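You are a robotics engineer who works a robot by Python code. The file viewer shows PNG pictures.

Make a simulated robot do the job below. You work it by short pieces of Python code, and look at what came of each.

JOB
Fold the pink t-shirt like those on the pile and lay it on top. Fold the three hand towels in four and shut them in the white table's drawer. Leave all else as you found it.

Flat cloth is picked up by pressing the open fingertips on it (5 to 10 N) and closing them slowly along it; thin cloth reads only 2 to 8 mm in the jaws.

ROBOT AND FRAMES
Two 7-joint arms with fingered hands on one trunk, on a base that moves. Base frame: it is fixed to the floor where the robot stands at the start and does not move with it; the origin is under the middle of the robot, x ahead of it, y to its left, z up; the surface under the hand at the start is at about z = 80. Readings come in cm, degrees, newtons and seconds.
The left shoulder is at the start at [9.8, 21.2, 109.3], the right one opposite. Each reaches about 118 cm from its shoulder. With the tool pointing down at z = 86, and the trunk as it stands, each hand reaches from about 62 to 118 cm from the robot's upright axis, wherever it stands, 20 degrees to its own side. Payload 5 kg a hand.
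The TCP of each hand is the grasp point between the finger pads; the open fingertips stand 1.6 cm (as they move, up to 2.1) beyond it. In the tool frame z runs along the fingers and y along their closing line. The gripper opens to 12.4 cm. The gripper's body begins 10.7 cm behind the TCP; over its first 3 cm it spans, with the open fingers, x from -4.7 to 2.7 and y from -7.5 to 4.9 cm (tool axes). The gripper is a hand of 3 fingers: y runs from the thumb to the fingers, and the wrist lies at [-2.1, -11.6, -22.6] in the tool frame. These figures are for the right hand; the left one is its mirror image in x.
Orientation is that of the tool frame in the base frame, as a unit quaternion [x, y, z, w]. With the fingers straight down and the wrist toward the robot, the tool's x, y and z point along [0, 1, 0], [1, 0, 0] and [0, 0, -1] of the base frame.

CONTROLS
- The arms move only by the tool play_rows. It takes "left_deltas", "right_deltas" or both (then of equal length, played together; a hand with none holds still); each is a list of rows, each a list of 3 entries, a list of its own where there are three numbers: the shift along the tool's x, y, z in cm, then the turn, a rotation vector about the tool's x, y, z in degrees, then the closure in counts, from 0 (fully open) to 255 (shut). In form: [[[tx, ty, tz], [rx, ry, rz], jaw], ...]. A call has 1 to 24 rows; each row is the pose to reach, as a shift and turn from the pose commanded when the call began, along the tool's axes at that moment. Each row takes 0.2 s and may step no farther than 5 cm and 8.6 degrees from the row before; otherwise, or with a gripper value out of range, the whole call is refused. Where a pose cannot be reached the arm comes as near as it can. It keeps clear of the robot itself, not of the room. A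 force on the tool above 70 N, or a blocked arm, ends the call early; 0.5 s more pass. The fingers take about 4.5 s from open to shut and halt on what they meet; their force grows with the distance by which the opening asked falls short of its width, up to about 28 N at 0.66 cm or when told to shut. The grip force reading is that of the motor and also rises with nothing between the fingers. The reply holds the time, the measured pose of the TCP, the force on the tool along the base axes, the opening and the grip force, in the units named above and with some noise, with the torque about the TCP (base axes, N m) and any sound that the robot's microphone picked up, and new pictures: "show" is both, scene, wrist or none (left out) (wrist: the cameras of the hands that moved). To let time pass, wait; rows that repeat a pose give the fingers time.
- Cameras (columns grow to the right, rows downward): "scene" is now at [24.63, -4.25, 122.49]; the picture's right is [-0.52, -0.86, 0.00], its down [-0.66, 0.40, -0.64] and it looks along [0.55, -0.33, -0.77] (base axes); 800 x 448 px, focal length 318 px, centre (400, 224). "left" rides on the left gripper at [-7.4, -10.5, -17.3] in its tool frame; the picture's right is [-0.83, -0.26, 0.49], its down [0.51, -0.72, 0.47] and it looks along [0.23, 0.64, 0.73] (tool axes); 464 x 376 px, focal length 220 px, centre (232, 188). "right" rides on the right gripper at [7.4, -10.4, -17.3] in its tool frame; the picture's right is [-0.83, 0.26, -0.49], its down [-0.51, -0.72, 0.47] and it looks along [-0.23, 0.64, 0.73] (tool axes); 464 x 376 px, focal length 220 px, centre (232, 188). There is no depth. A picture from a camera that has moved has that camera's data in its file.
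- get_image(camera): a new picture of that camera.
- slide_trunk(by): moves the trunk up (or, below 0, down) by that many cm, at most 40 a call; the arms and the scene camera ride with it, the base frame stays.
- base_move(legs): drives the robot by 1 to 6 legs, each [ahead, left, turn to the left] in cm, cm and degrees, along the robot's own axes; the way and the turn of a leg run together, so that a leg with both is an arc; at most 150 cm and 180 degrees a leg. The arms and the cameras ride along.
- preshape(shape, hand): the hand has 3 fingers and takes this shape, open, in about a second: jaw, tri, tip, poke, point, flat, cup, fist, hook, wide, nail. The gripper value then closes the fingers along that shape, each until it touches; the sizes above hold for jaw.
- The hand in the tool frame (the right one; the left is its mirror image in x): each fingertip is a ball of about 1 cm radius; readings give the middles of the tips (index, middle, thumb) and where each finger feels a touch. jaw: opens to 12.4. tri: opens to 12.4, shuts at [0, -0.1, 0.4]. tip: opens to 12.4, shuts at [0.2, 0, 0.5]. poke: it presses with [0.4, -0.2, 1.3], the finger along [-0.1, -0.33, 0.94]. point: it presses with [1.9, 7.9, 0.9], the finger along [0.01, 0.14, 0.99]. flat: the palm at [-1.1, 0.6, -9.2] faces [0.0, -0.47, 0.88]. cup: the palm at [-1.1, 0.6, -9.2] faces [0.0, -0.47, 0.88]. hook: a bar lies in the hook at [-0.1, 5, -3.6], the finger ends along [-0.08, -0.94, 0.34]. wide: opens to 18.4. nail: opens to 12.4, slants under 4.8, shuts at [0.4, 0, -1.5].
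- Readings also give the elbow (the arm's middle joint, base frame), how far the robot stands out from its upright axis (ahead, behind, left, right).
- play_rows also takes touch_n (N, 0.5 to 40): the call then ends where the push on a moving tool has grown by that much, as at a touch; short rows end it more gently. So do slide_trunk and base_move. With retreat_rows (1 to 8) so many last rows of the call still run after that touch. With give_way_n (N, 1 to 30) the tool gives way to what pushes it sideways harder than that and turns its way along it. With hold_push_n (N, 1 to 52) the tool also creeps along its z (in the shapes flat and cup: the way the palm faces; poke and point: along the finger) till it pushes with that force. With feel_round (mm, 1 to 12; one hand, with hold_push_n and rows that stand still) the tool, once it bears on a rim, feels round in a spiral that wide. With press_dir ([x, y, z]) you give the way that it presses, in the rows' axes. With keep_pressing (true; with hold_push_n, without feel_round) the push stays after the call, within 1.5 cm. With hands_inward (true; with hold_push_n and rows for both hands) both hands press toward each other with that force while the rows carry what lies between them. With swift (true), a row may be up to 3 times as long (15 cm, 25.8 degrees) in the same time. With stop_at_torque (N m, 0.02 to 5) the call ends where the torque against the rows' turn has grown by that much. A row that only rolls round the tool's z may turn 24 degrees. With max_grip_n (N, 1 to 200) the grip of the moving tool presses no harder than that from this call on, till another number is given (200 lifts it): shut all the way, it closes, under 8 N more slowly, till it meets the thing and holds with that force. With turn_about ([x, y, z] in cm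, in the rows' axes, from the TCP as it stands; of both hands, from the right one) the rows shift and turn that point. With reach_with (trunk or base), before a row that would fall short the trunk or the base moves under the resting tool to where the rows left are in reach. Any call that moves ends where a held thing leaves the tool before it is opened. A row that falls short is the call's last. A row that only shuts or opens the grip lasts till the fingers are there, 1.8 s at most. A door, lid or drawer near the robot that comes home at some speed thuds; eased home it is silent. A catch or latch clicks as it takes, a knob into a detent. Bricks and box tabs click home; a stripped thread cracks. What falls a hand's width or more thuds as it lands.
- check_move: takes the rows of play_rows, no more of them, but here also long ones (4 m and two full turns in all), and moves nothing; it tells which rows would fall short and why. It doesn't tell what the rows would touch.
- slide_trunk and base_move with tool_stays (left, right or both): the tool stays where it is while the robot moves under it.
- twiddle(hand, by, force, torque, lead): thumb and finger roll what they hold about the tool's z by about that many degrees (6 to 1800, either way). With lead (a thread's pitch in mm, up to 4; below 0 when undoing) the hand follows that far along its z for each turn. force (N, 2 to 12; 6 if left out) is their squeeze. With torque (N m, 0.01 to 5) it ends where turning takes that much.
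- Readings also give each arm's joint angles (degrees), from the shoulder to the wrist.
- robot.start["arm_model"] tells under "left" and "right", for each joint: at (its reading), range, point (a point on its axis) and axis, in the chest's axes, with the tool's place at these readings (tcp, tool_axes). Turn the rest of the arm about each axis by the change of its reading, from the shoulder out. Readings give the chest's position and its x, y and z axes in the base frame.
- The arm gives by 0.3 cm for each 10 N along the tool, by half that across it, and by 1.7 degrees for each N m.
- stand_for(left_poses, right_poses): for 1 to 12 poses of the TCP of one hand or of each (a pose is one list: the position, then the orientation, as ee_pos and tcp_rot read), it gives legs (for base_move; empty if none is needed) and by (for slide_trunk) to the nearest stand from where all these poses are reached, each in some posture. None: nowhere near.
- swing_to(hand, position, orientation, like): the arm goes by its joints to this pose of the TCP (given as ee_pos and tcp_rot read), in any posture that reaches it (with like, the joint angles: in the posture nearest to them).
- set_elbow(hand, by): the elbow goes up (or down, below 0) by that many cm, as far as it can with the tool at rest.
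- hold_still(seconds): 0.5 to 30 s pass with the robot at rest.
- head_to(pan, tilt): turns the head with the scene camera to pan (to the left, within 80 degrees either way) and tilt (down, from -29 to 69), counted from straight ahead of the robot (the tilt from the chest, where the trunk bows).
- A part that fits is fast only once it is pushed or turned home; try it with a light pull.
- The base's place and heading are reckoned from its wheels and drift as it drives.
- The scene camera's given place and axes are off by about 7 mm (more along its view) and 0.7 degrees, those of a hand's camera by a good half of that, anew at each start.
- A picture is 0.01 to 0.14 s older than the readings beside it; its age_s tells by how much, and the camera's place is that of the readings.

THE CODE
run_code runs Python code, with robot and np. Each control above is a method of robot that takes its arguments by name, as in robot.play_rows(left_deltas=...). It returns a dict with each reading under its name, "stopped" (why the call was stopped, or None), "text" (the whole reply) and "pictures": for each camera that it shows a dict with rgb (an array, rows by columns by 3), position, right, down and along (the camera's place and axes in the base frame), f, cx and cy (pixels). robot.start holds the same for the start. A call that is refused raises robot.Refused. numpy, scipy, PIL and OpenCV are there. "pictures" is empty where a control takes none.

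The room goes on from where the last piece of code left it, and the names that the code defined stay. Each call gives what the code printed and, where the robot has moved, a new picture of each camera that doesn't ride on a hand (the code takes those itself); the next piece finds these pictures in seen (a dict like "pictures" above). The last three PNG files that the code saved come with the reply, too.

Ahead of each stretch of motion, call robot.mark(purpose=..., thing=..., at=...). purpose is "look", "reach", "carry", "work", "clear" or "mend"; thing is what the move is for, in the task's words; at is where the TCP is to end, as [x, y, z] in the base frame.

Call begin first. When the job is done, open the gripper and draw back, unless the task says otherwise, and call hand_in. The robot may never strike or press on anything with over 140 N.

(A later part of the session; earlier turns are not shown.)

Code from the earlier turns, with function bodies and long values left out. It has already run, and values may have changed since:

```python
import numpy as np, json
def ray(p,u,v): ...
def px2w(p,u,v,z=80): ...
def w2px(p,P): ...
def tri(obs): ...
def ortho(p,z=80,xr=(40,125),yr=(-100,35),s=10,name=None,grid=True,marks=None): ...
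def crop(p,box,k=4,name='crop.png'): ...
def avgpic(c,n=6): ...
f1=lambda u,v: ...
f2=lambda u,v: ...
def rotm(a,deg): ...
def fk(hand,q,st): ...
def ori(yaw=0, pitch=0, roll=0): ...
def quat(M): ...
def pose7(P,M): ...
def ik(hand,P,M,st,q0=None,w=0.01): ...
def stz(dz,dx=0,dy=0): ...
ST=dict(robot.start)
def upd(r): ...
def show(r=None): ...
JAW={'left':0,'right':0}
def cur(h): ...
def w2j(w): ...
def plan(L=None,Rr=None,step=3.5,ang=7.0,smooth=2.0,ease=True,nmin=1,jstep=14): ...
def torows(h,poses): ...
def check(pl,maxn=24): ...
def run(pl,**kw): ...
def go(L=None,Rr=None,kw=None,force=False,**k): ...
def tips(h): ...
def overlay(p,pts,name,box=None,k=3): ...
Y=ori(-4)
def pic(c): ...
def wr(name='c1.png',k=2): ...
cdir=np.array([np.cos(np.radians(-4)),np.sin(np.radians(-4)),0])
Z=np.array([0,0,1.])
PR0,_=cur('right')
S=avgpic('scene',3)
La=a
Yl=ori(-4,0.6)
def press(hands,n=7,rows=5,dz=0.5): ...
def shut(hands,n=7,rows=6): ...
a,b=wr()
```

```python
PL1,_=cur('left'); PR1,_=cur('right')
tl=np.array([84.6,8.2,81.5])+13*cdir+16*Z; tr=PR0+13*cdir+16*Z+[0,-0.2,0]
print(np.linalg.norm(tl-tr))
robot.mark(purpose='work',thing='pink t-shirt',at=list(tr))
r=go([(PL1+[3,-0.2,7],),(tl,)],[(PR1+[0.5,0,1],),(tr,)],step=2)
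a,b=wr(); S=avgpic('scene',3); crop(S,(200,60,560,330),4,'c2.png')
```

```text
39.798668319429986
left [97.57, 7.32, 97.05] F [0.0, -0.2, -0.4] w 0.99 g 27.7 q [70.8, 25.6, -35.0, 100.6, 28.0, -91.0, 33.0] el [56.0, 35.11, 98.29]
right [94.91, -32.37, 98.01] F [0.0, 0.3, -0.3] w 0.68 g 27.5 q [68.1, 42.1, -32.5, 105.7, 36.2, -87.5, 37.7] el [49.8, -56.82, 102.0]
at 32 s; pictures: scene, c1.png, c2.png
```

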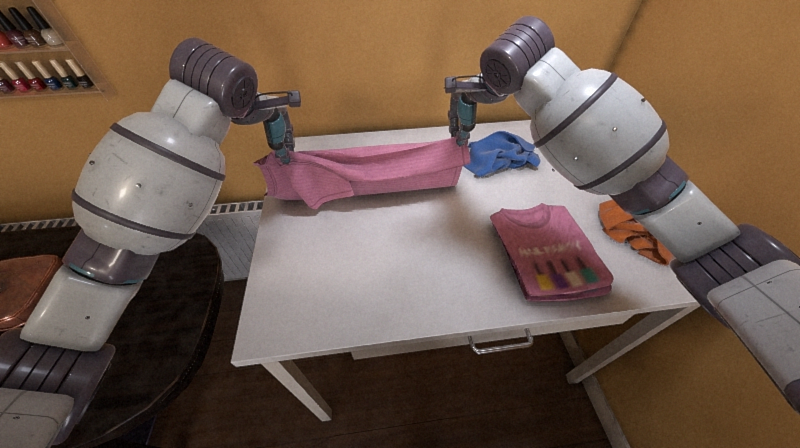

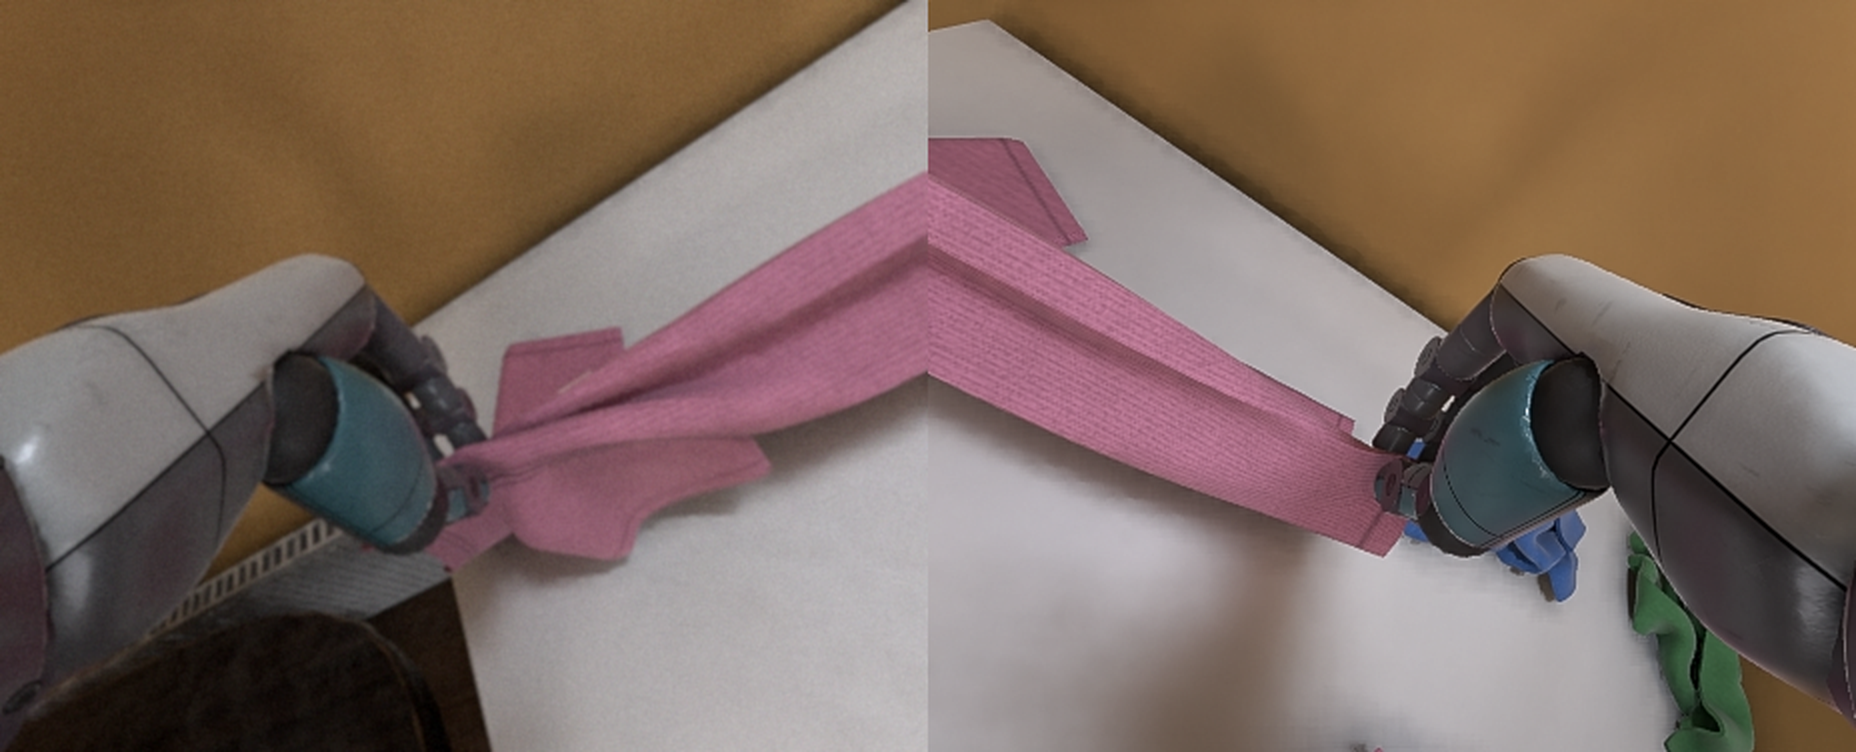

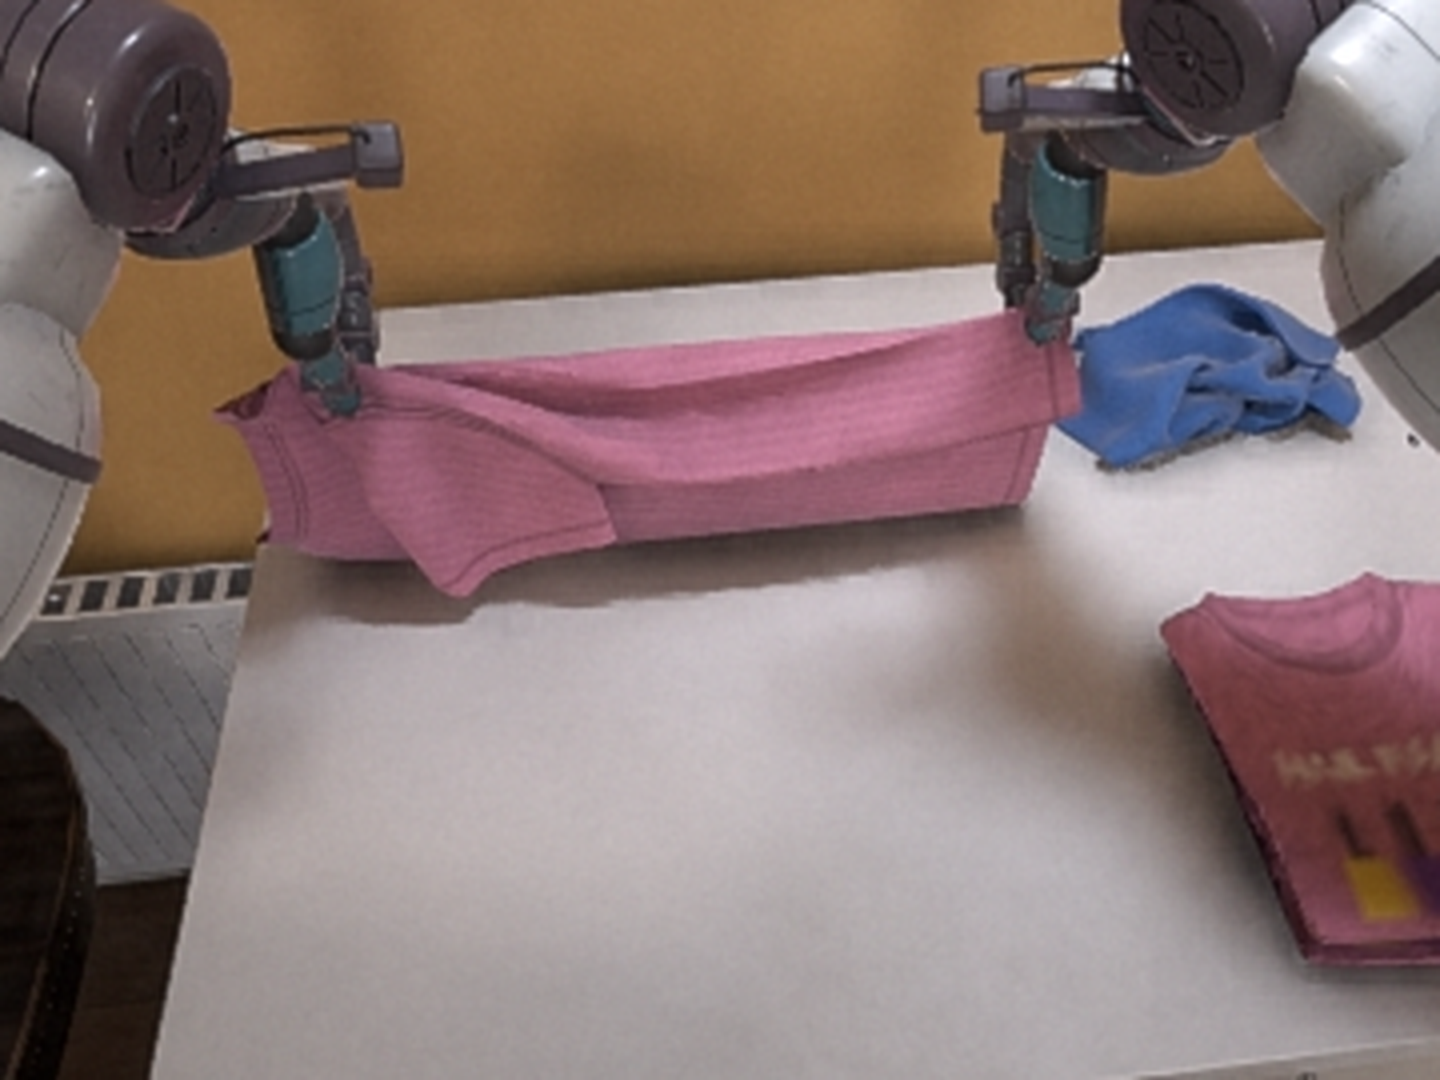

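```python
PL2,_=cur('left'); PR2,_=cur('right'); mid=(PL2+PR2)/2; half=(PL2-PR2)/2
print(mid,half)
def both(m,hv=None): 
    hv=half if hv is None else hv
    return np.array(m)+hv, np.array(m)-hv
for x in [62,66,70]:
    ws=[(90,-12,108),(x+6,-10.5,116),(x,-10,115),(x+8,-10.5,109),(99,-12.5,85),(102,-12.7,82.6)]
    pl=plan([(both(w)[0],) for w in ws],[(both(w)[1],) for w in ws],step=3.5)
    print(x,check(pl))
```

```text
[ 96.24  -12.525  97.53 ] [ 1.33  19.845 -0.48 ]
62 (28, 'left hand would fall short: row 10, 11, 12 (row 10: joint 4 at its end (1 is at the shoulder); short by 2.1 cm and 0.0 degrees; another posture of the arm reaches the last pose; with reach_with the robot looks for a place from which the rows are in reach)\nright hand would fall short: row 10, 11, 12, 13 (row 10: joint 4 at its end (1 is at the shoulder); short by 4.7 cm and 0.0 degrees; another posture of the arm reaches the last pose; with reach_with the robot looks for a place from which the rows are in reach)\nleft fingertips at the last pose, as now bent (base frame): [[104.6, 6.2, 81.8], [104.8, 8.7, 81.9], [102.4, 7.0, 81.9]]\nright fingertips at the last pose, as now bent (base frame): [[102.0, -31.8, 82.7], [101.6, -34.1, 82.8], [100.0, -32.3, 83.0]]')
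66 (26, 'right hand would fall short: row 10, 11 (row 10: joint 4 at its end (1 is at the shoulder); short by 0.9 cm and 0.0 degrees; another posture of the arm reaches the last pose; with reach_with the robot looks for a place from which the rows are in reach)\nleft fingertips at the last pose, as now bent (base frame): [[104.6, 6.2, 81.8], [104.8, 8.7, 81.9], [102.4, 7.0, 81.9]]\nright fingertips at the last pose, as now bent (base frame): [[102.0, -31.8, 82.7], [101.6, -34.1, 82.8], [100.0, -32.3, 83.0]]')
70 (24, 'every row is in reach\nleft fingertips at the last pose, as now bent (base frame): [[104.6, 6.2, 81.8], [104.8, 8.7, 81.9], [102.4, 7.0, 81.9]]\nright fingertips at the last pose, as now bent (base frame): [[102.0, -31.8, 82.7], [101.6, -34.1, 82.8], [100.0, -32.3, 83.0]]')
at 32 s; pictures: scene
```

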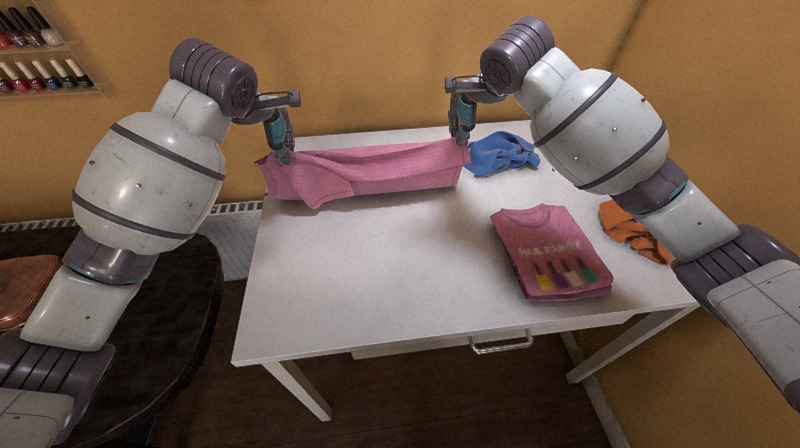

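```python
half=np.array([1.39,19.9,-0.25])
ws=[(93,-12,107),(80,-11,115.5),(70,-10.3,115.5)]
robot.mark(purpose='work',thing='pink t-shirt',at=list(both(ws[-1])[1]))
r=go([(both(w)[0],) for w in ws],[(both(w)[1],) for w in ws],step=2.5,smooth=4)
a,b=wr(); S=avgpic('scene',3)
```

```text
left [71.38, 9.53, 115.18] F [0.1, -0.4, -0.2] w 0.66 g 27.9 q [97.4, 52.3, -52.2, 139.1, 62.7, -103.4, 69.0] el [53.0, 52.3, 119.31]
right [68.62, -30.18, 115.7] F [0.2, 0.7, 0.1] w 0.68 g 28.2 q [85.5, 65.7, -36.7, 142.7, 66.0, -102.8, 65.6] el [42.71, -68.82, 118.63]
at 38 s; pictures: scene, c1.png
```

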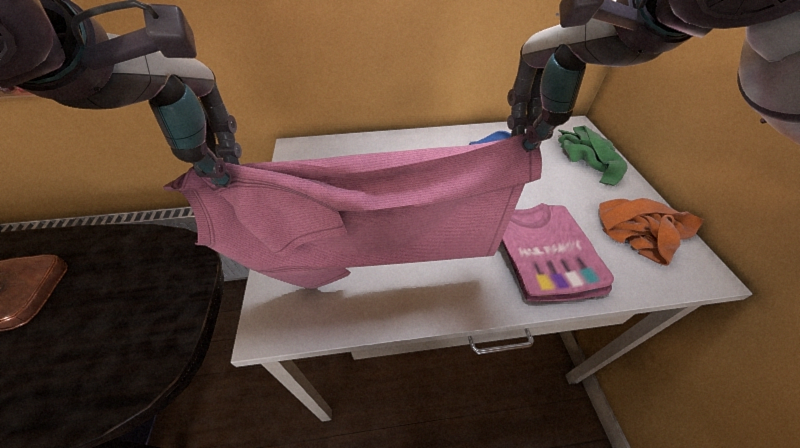

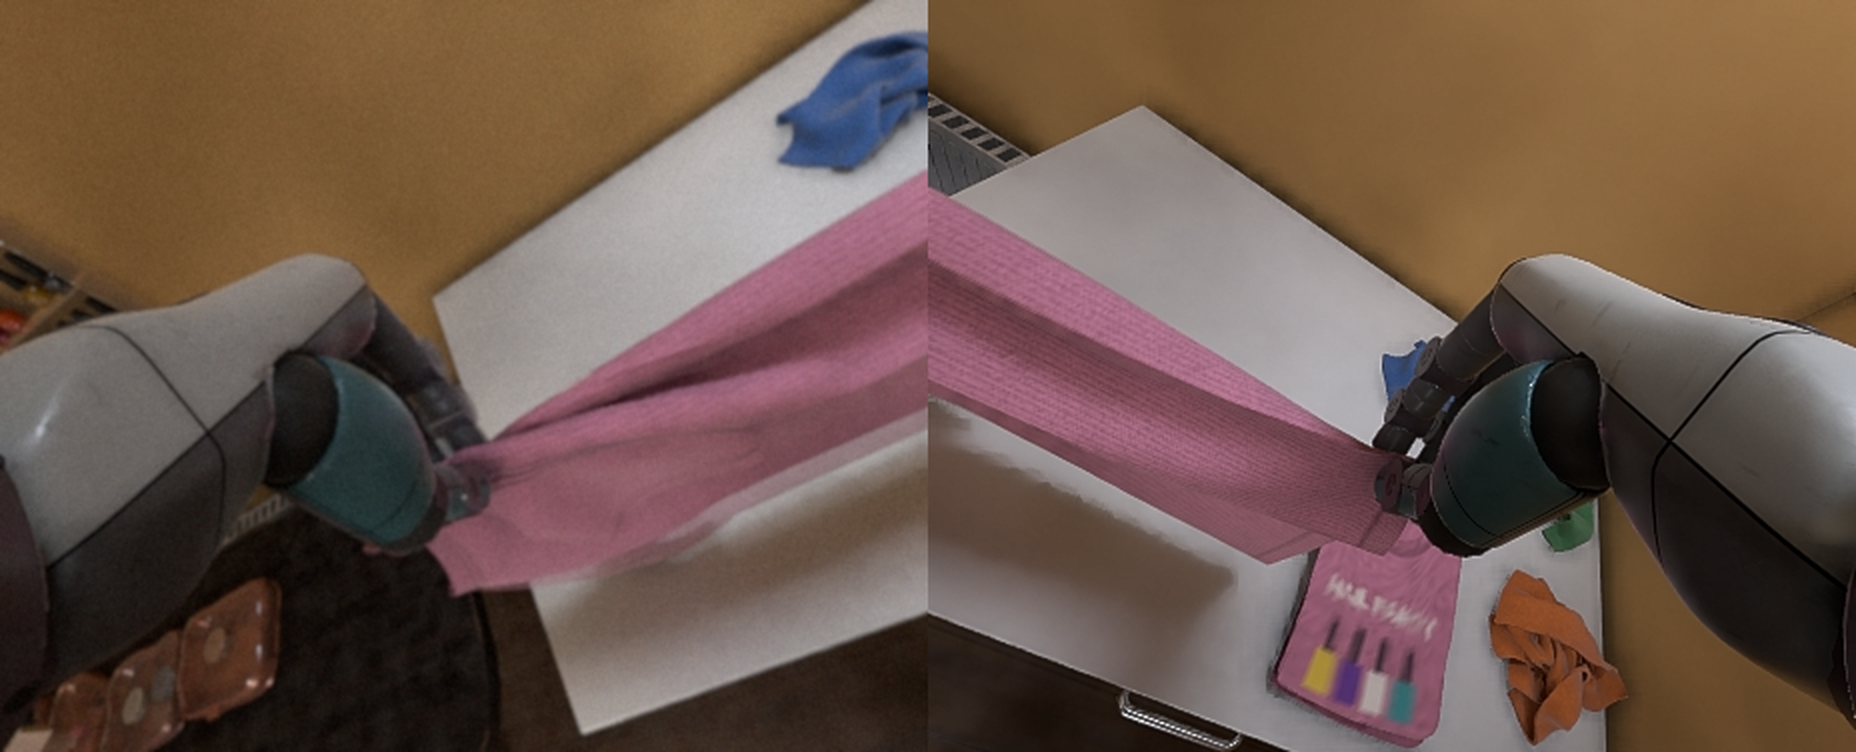

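```python
ws=[(75,-10.6,111.5),(86,-11.4,101),(100,-12.3,87),(104,-12.6,83.0)]
os_=[Y,Y,ori(-4,-10),ori(-4,-15)]
robot.mark(purpose='work',thing='pink t-shirt',at=list(both(ws[-1])[1]))
r=go([(both(w)[0],o) for w,o in zip(ws,os_)],[(both(w)[1],o) for w,o in zip(ws,os_)],step=2.3,smooth=2)
a,b=wr(); S=avgpic('scene',3); ortho(S,z=80.5,xr=(55,125),yr=(-50,24),s=15,name='c2.png')
```

```text
left [105.16, 7.27, 82.6] F [-0.7, -0.8, 0.4] w 0.4 g 28.3 q [88.7, 25.5, -67.2, 67.6, 52.1, -72.5, 34.6] el [63.0, 33.91, 108.41]
right [102.4, -32.44, 83.27] F [0.0, 0.4, -0.4] w 0.66 g 28.4 q [80.5, 36.8, -54.2, 74.9, 48.9, -76.4, 33.3] el [56.61, -52.41, 106.01]
at 44 s; pictures: scene, c1.png, c2.png
```

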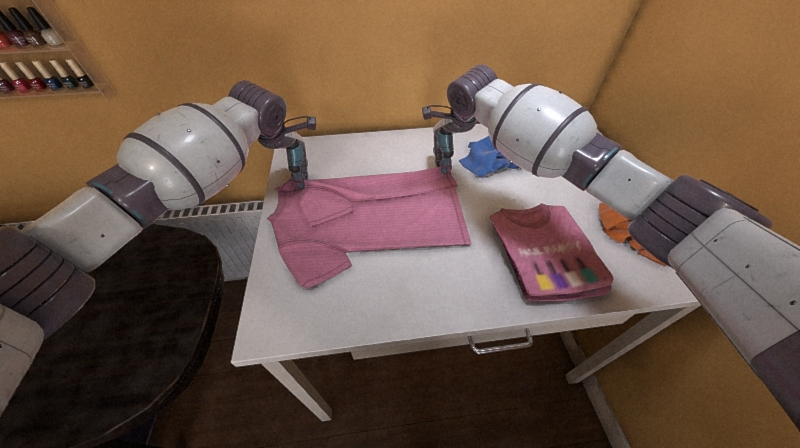

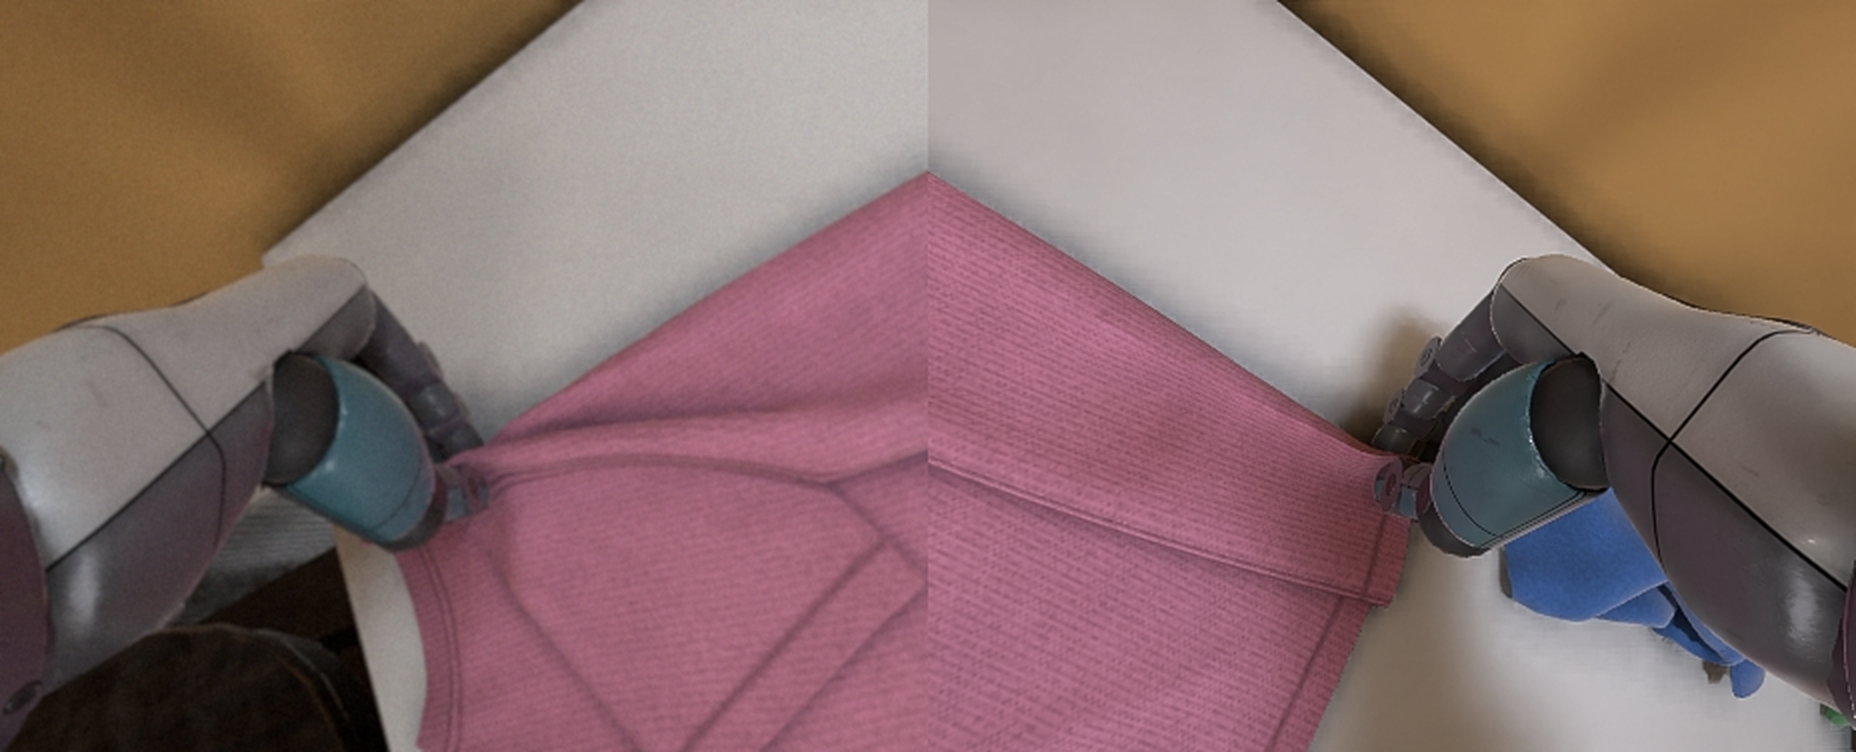

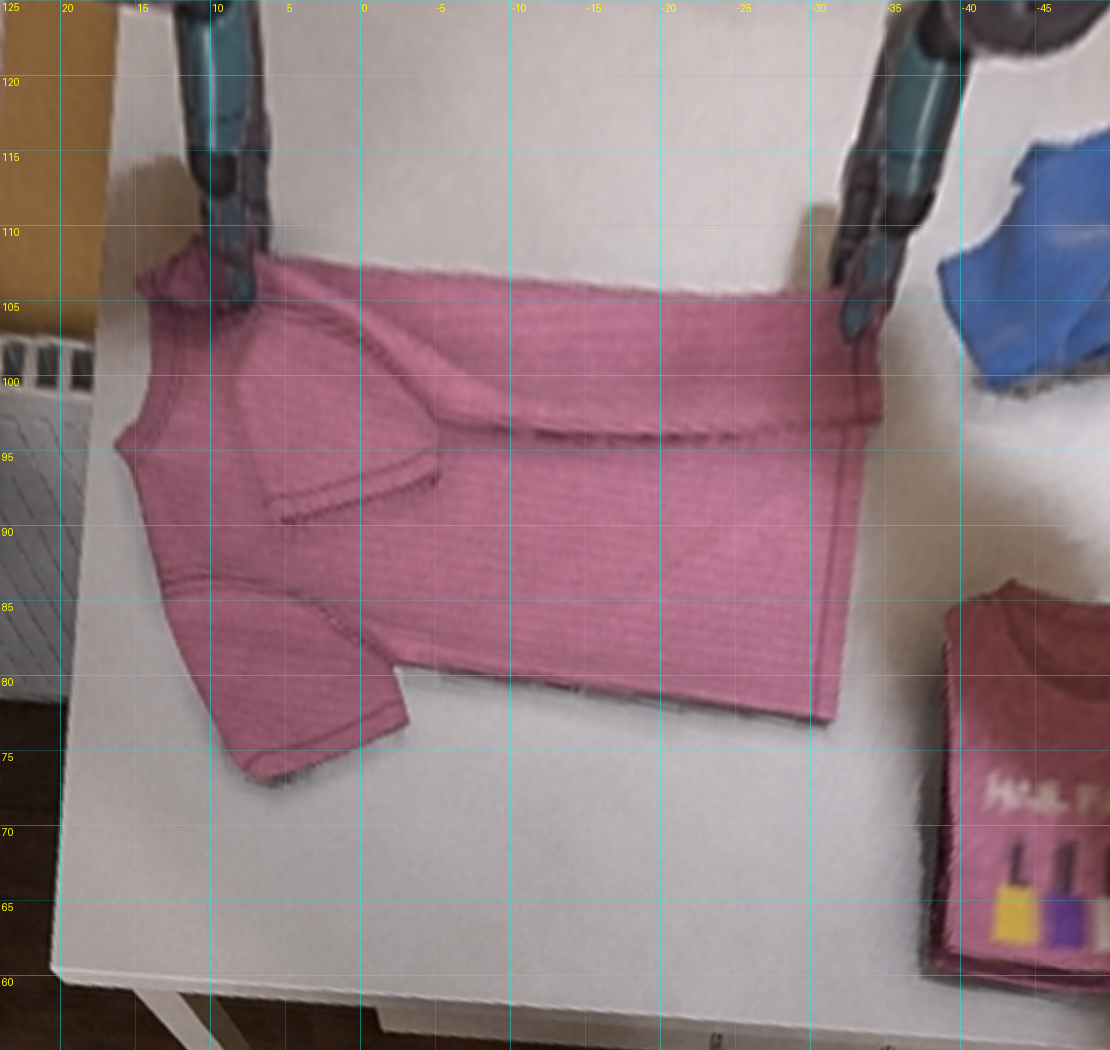

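```python
PL,_=cur('left'); PR,_=cur('right')
robot.mark(purpose='clear',thing='pink t-shirt',at=list(PR+[3,0,7]))
Y7=ori(-6)
r=go([(PL+[1.5,0,0],ori(-4,-10),w2j(3.2)),(PL+[5,-0.3,0.6],ori(-4,-3),w2j(4)),(PL+[6.5,-0.3,3],Y7,w2j(4.5)),(PL+[4,0,8],Y7,w2j(4.5))],
     [(PR+[1.5,0,0],ori(-4,-10),w2j(3.2)),(PR+[4,-0.3,0.6],ori(-4,-3),w2j(4)),(PR+[5.5,-0.3,3],Y7,w2j(4.5)),(PR+[3,0,7.5],Y7,w2j(4.5))],step=1.5,smooth=0.8,jstep=11)
a,b=wr(); S=avgpic('scene',3); ortho(S,z=80.7,xr=(55,125),yr=(-50,24),s=15,name='c2.png')
```

```text
left [109.19, 7.23, 90.59] F [-0.5, 0.1, 0.3] w 4.27 g 0.1 q [90.3, 29.2, -65.2, 75.9, 44.2, -65.9, 38.8] el [62.32, 36.8, 110.0]
right [105.46, -32.52, 90.73] F [0.0, 0.2, -0.2] w 4.42 g 0.0 q [81.1, 40.2, -52.9, 84.5, 39.1, -71.8, 41.5] el [55.5, -54.81, 107.1]
at 48 s; pictures: scene, c1.png, c2.png
```

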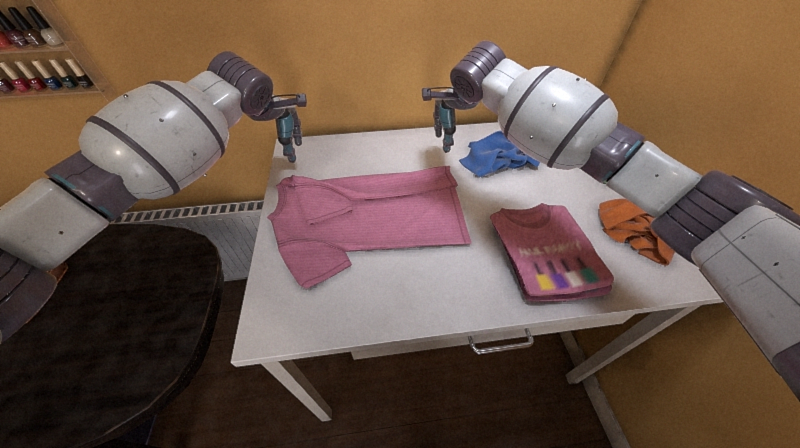

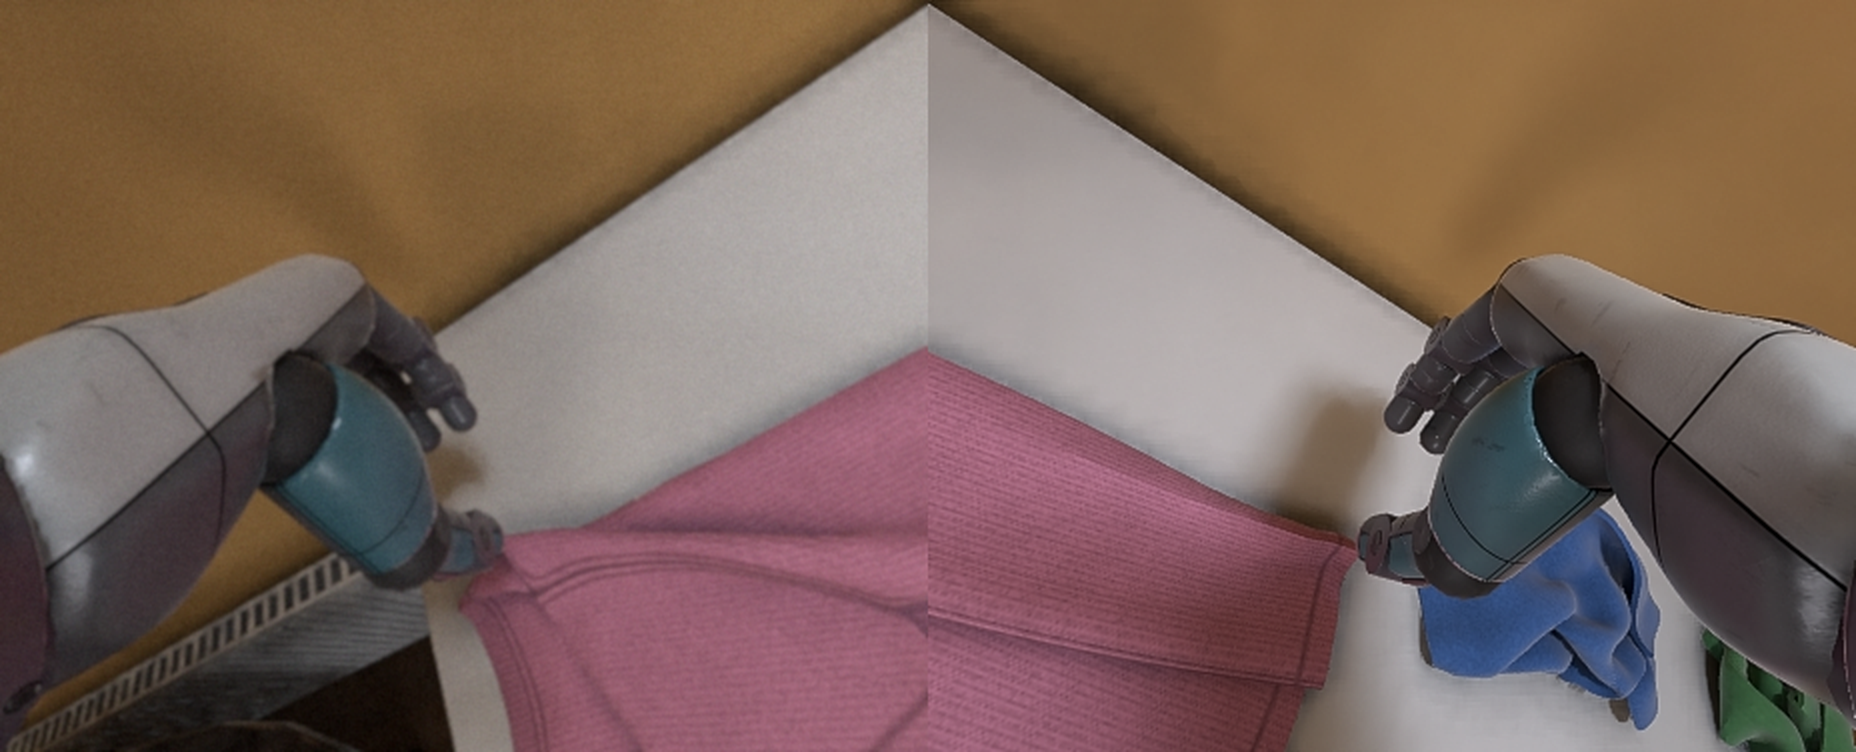

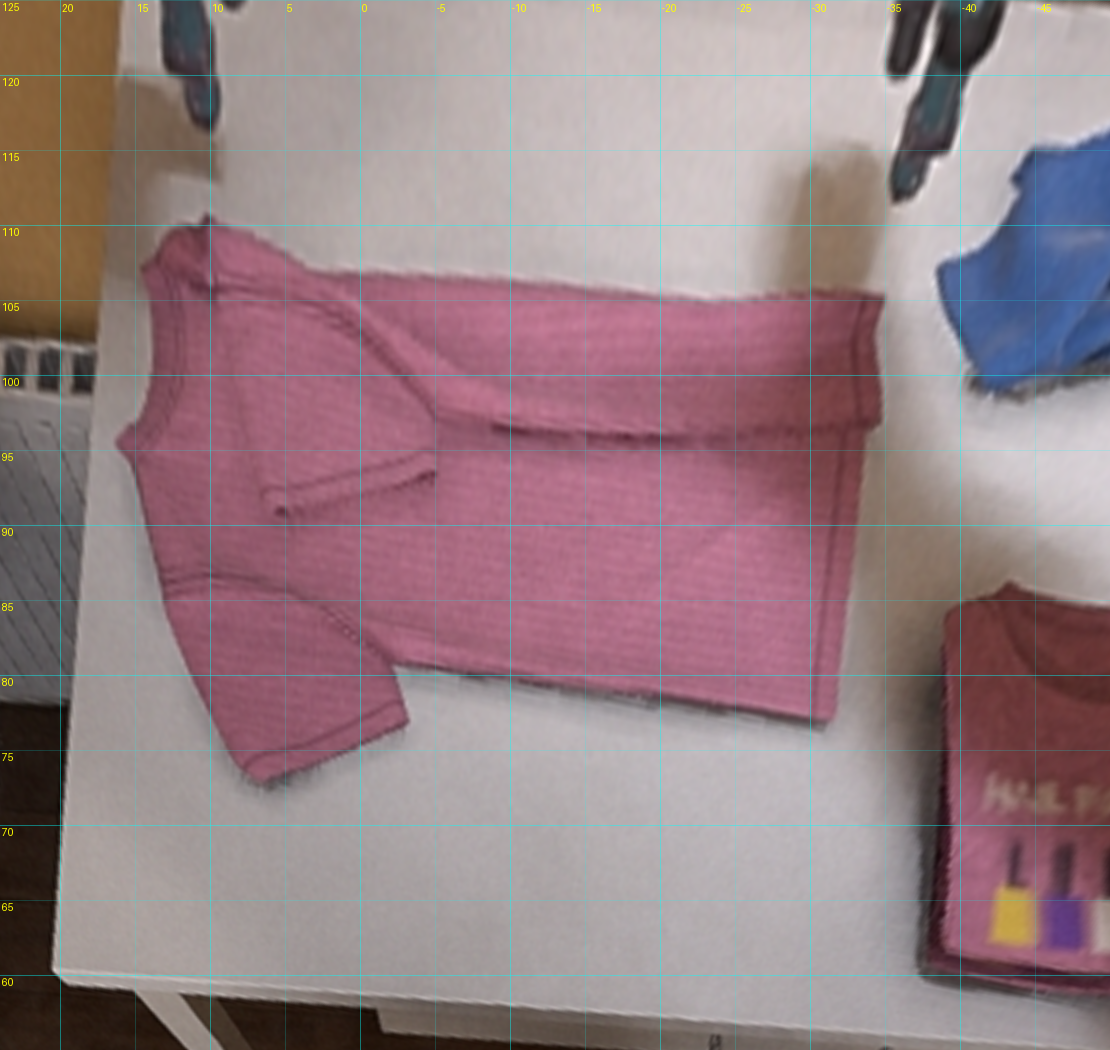

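```python
S=avgpic('scene',6); a=avgpic('left',6); b=avgpic('right',6)
crop(S,(255,155,485,300),6,'c1.png'); crop(a,(190,160,464,376),5,'c2.png')
ortho(a,z=81.5,xr=(88,118),yr=(-18,20),s=25,name='c3.png')
```

```text
at 48 s; pictures: c1.png, c2.png, c3.png
```

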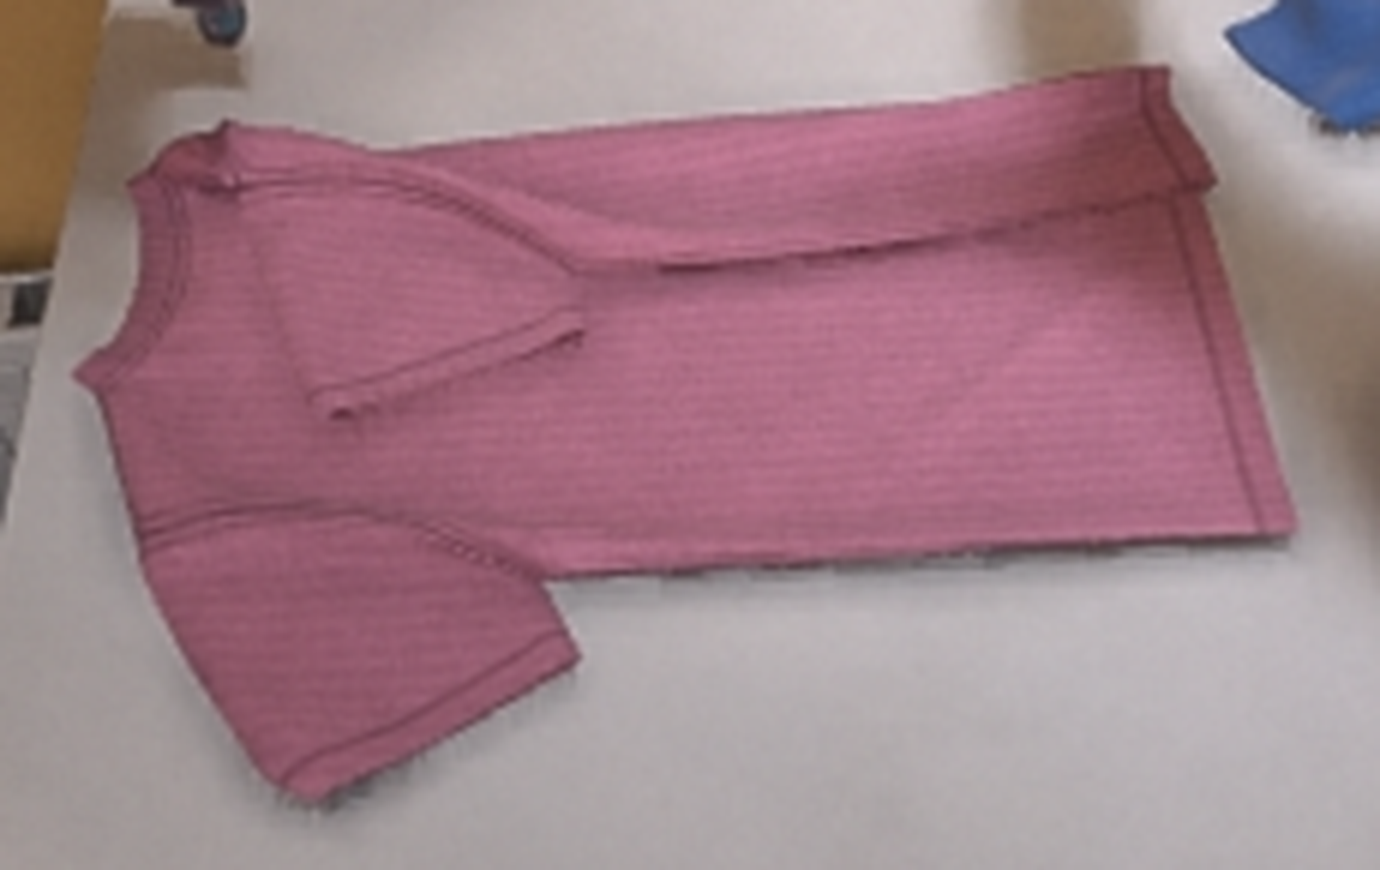

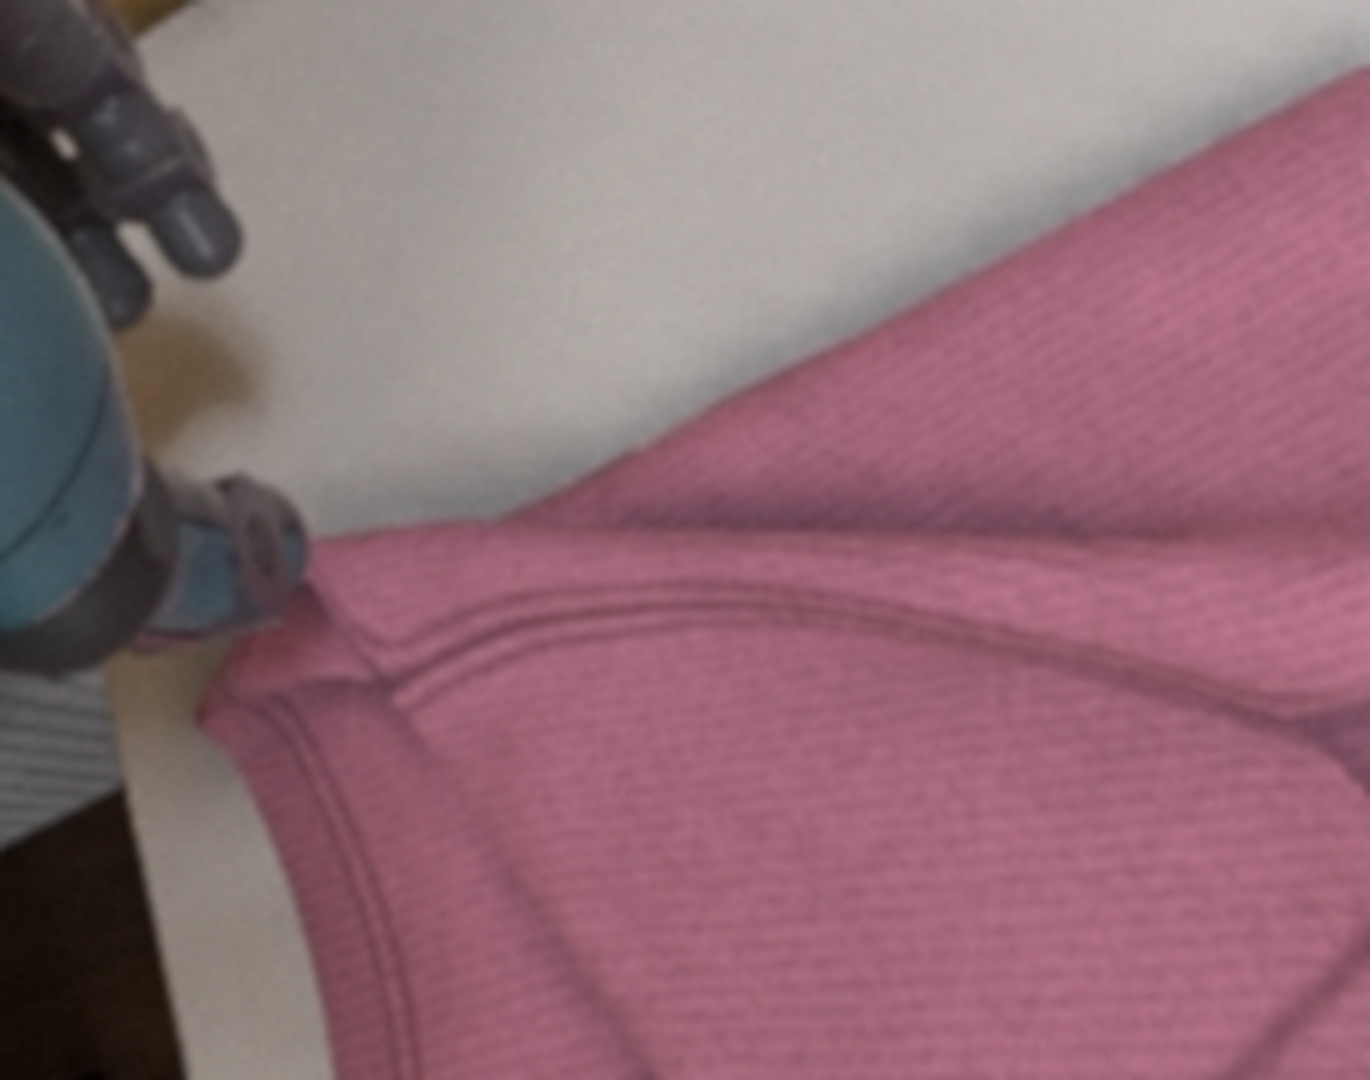

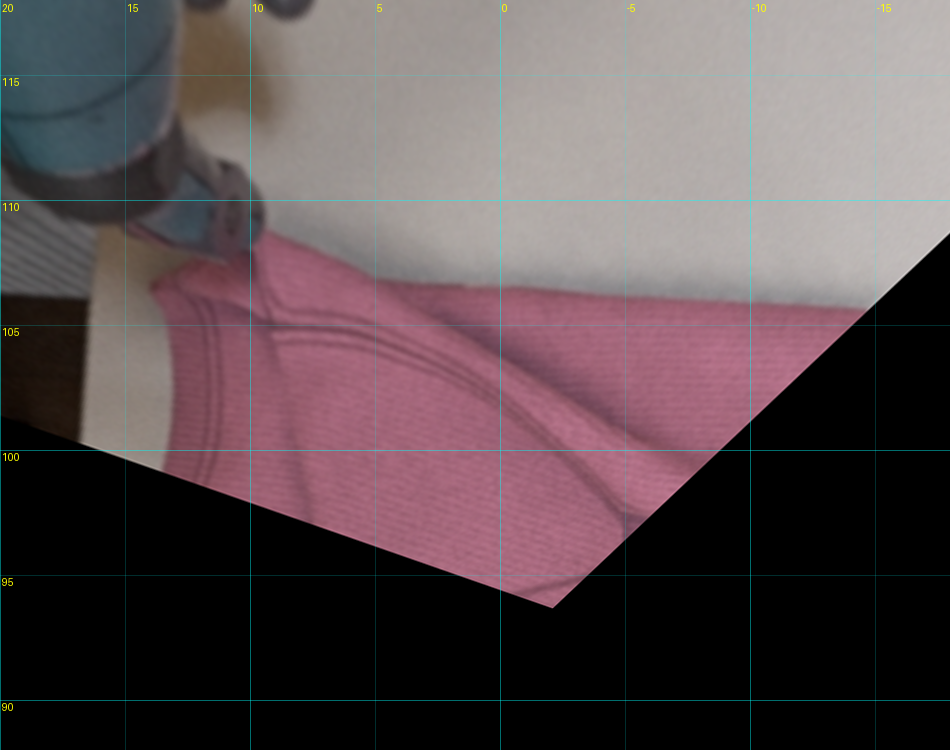

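```python
fs=lambda u,v:(S,255+u/6-.5,155+v/6-.5); fa=lambda u,v:(a,190+u/5-.5,160+v/5-.5)
for n,p,q in [('apex',(228,120),(305,545)),('seam',(236,186),(388,688)),('collar',(127,182),(200,715)),('armpit',(580,272),(1295,722)),('cross',(385,152),(500,520))]:
    X,r=tri([fs(*p),fa(*q)]); print(n,X.round(1),np.round(r,2))
ortho(b,z=81.2,xr=(88,118),yr=(-38,-5),s=25,name='c3.png')
```

```text
apex [108.4   9.5  82.5] [0.17 0.17]
seam [104.9   9.3  81.5] [0.17 0.17]
collar [106.8  14.3  81. ] [0.2 0.2]
armpit [97.5 -5.2 80.3] [0.07 0.07]
cross [107.1   4.   80.7] [1.07 1.07]
at 48 s; pictures: c3.png
```

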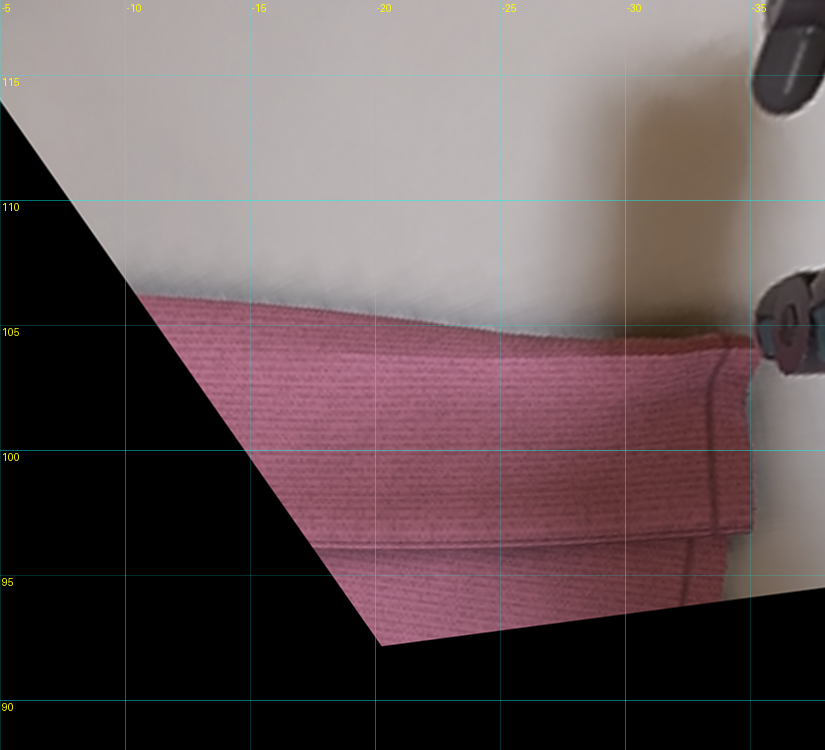

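```python
robot.mark(purpose='mend',thing='pink t-shirt',at=[102.2,-1,82.6])
Yp=ori(-30,0.6)
r=go([((103,0,88),ori(-25,0.6),w2j(3.4)),((102.1,-1.0,85.5),Yp,w2j(3.4)),((102.1,-1.0,83.3),Yp,w2j(3.4))],None,step=2,smooth=0.7)
r=press(['left'],2,rows=8,dz=0.2)
a,b=wr()
```

```text
left [102.06, -0.92, 83.3] F [-0.9, -0.8, 0.7] w 3.41 g 0.1 q [84.5, 29.5, -68.2, 81.8, 51.1, -55.9, 20.4] el [60.39, 36.9, 106.11]
right [105.47, -32.52, 90.71] F [-0.1, 0.0, 0.0] w 4.42 g 0.0 q [81.0, 40.1, -52.9, 84.3, 39.2, -71.7, 41.4] el [55.5, -54.69, 107.2]
left [102.09, -0.9, 82.59] F [-1.2, -0.4, 0.4] w 3.41 g 0.1 q [84.1, 29.3, -68.3, 81.3, 50.8, -55.4, 20.2] el [60.3, 36.71, 105.78]
right [105.47, -32.52, 90.69] F [0.0, -0.1, 0.0] w 4.42 g 0.1 q [81.0, 40.1, -52.9, 84.3, 39.2, -71.7, 41.4] el [55.5, -54.69, 107.2]
[('left', [0.06, -0.13, 0.09], [[-0.87, 2.59, 0.46], [1.63, 2.65, 0.51], [0.02, -2.78, 0.35]])]
at 52 s; pictures: scene, c1.png
```

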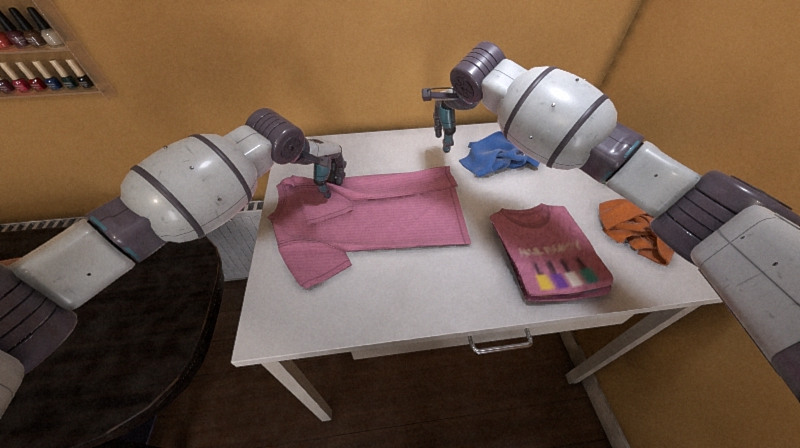

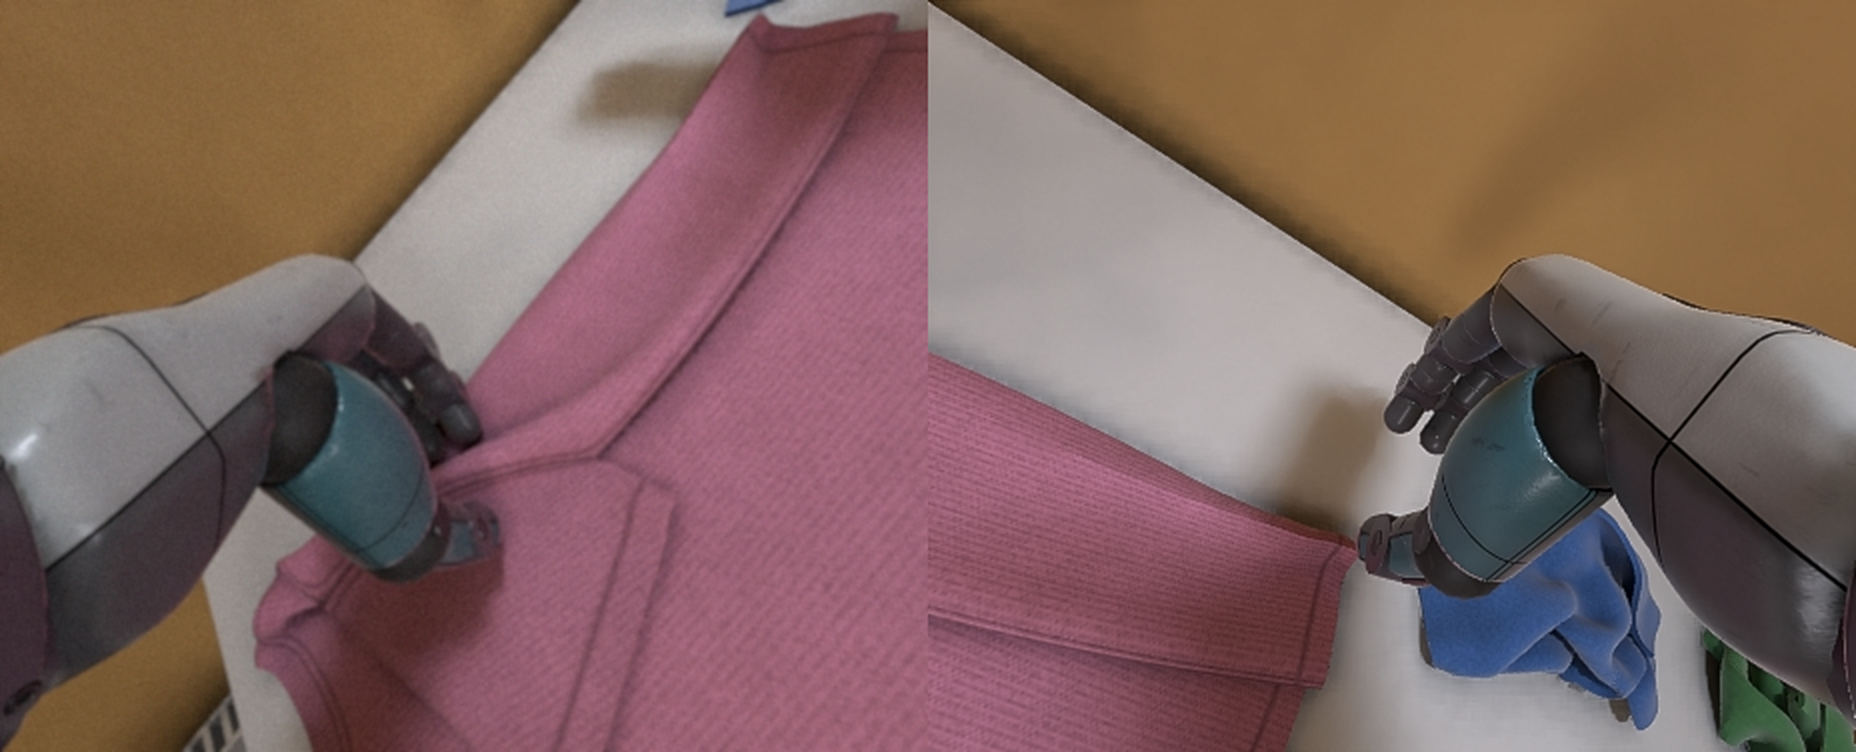

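```python
j=int(JAW['left'])
rows=[[[0,0,0.4],[0,0,0],j]]+[[[0,0,0.4],[0,0,0],int(x)] for x in np.linspace(j,255,4)[1:]]
r=upd(robot.play_rows(left_deltas=rows)); JAW['left']=255; show(r); print(ST['left_fingertips'])
a,b=wr()
```

```text
left [102.09, -0.9, 82.18] F [-1.3, -0.5, 0.2] w 1.23 g 28.1 q [83.8, 29.2, -68.3, 81.1, 50.6, -55.1, 20.1] el [60.21, 36.71, 105.6]
right [105.47, -32.52, 90.69] F [0.2, 0.2, 0.0] w 4.42 g 0.1 q [81.0, 40.1, -52.9, 84.3, 39.2, -71.7, 41.4] el [55.5, -54.69, 107.2]
[[-0.8, 1.43, 0.39], [1.49, 1.32, 0.29], [-0.16, -0.72, -0.05]]
at 54 s; pictures: scene, c1.png
```

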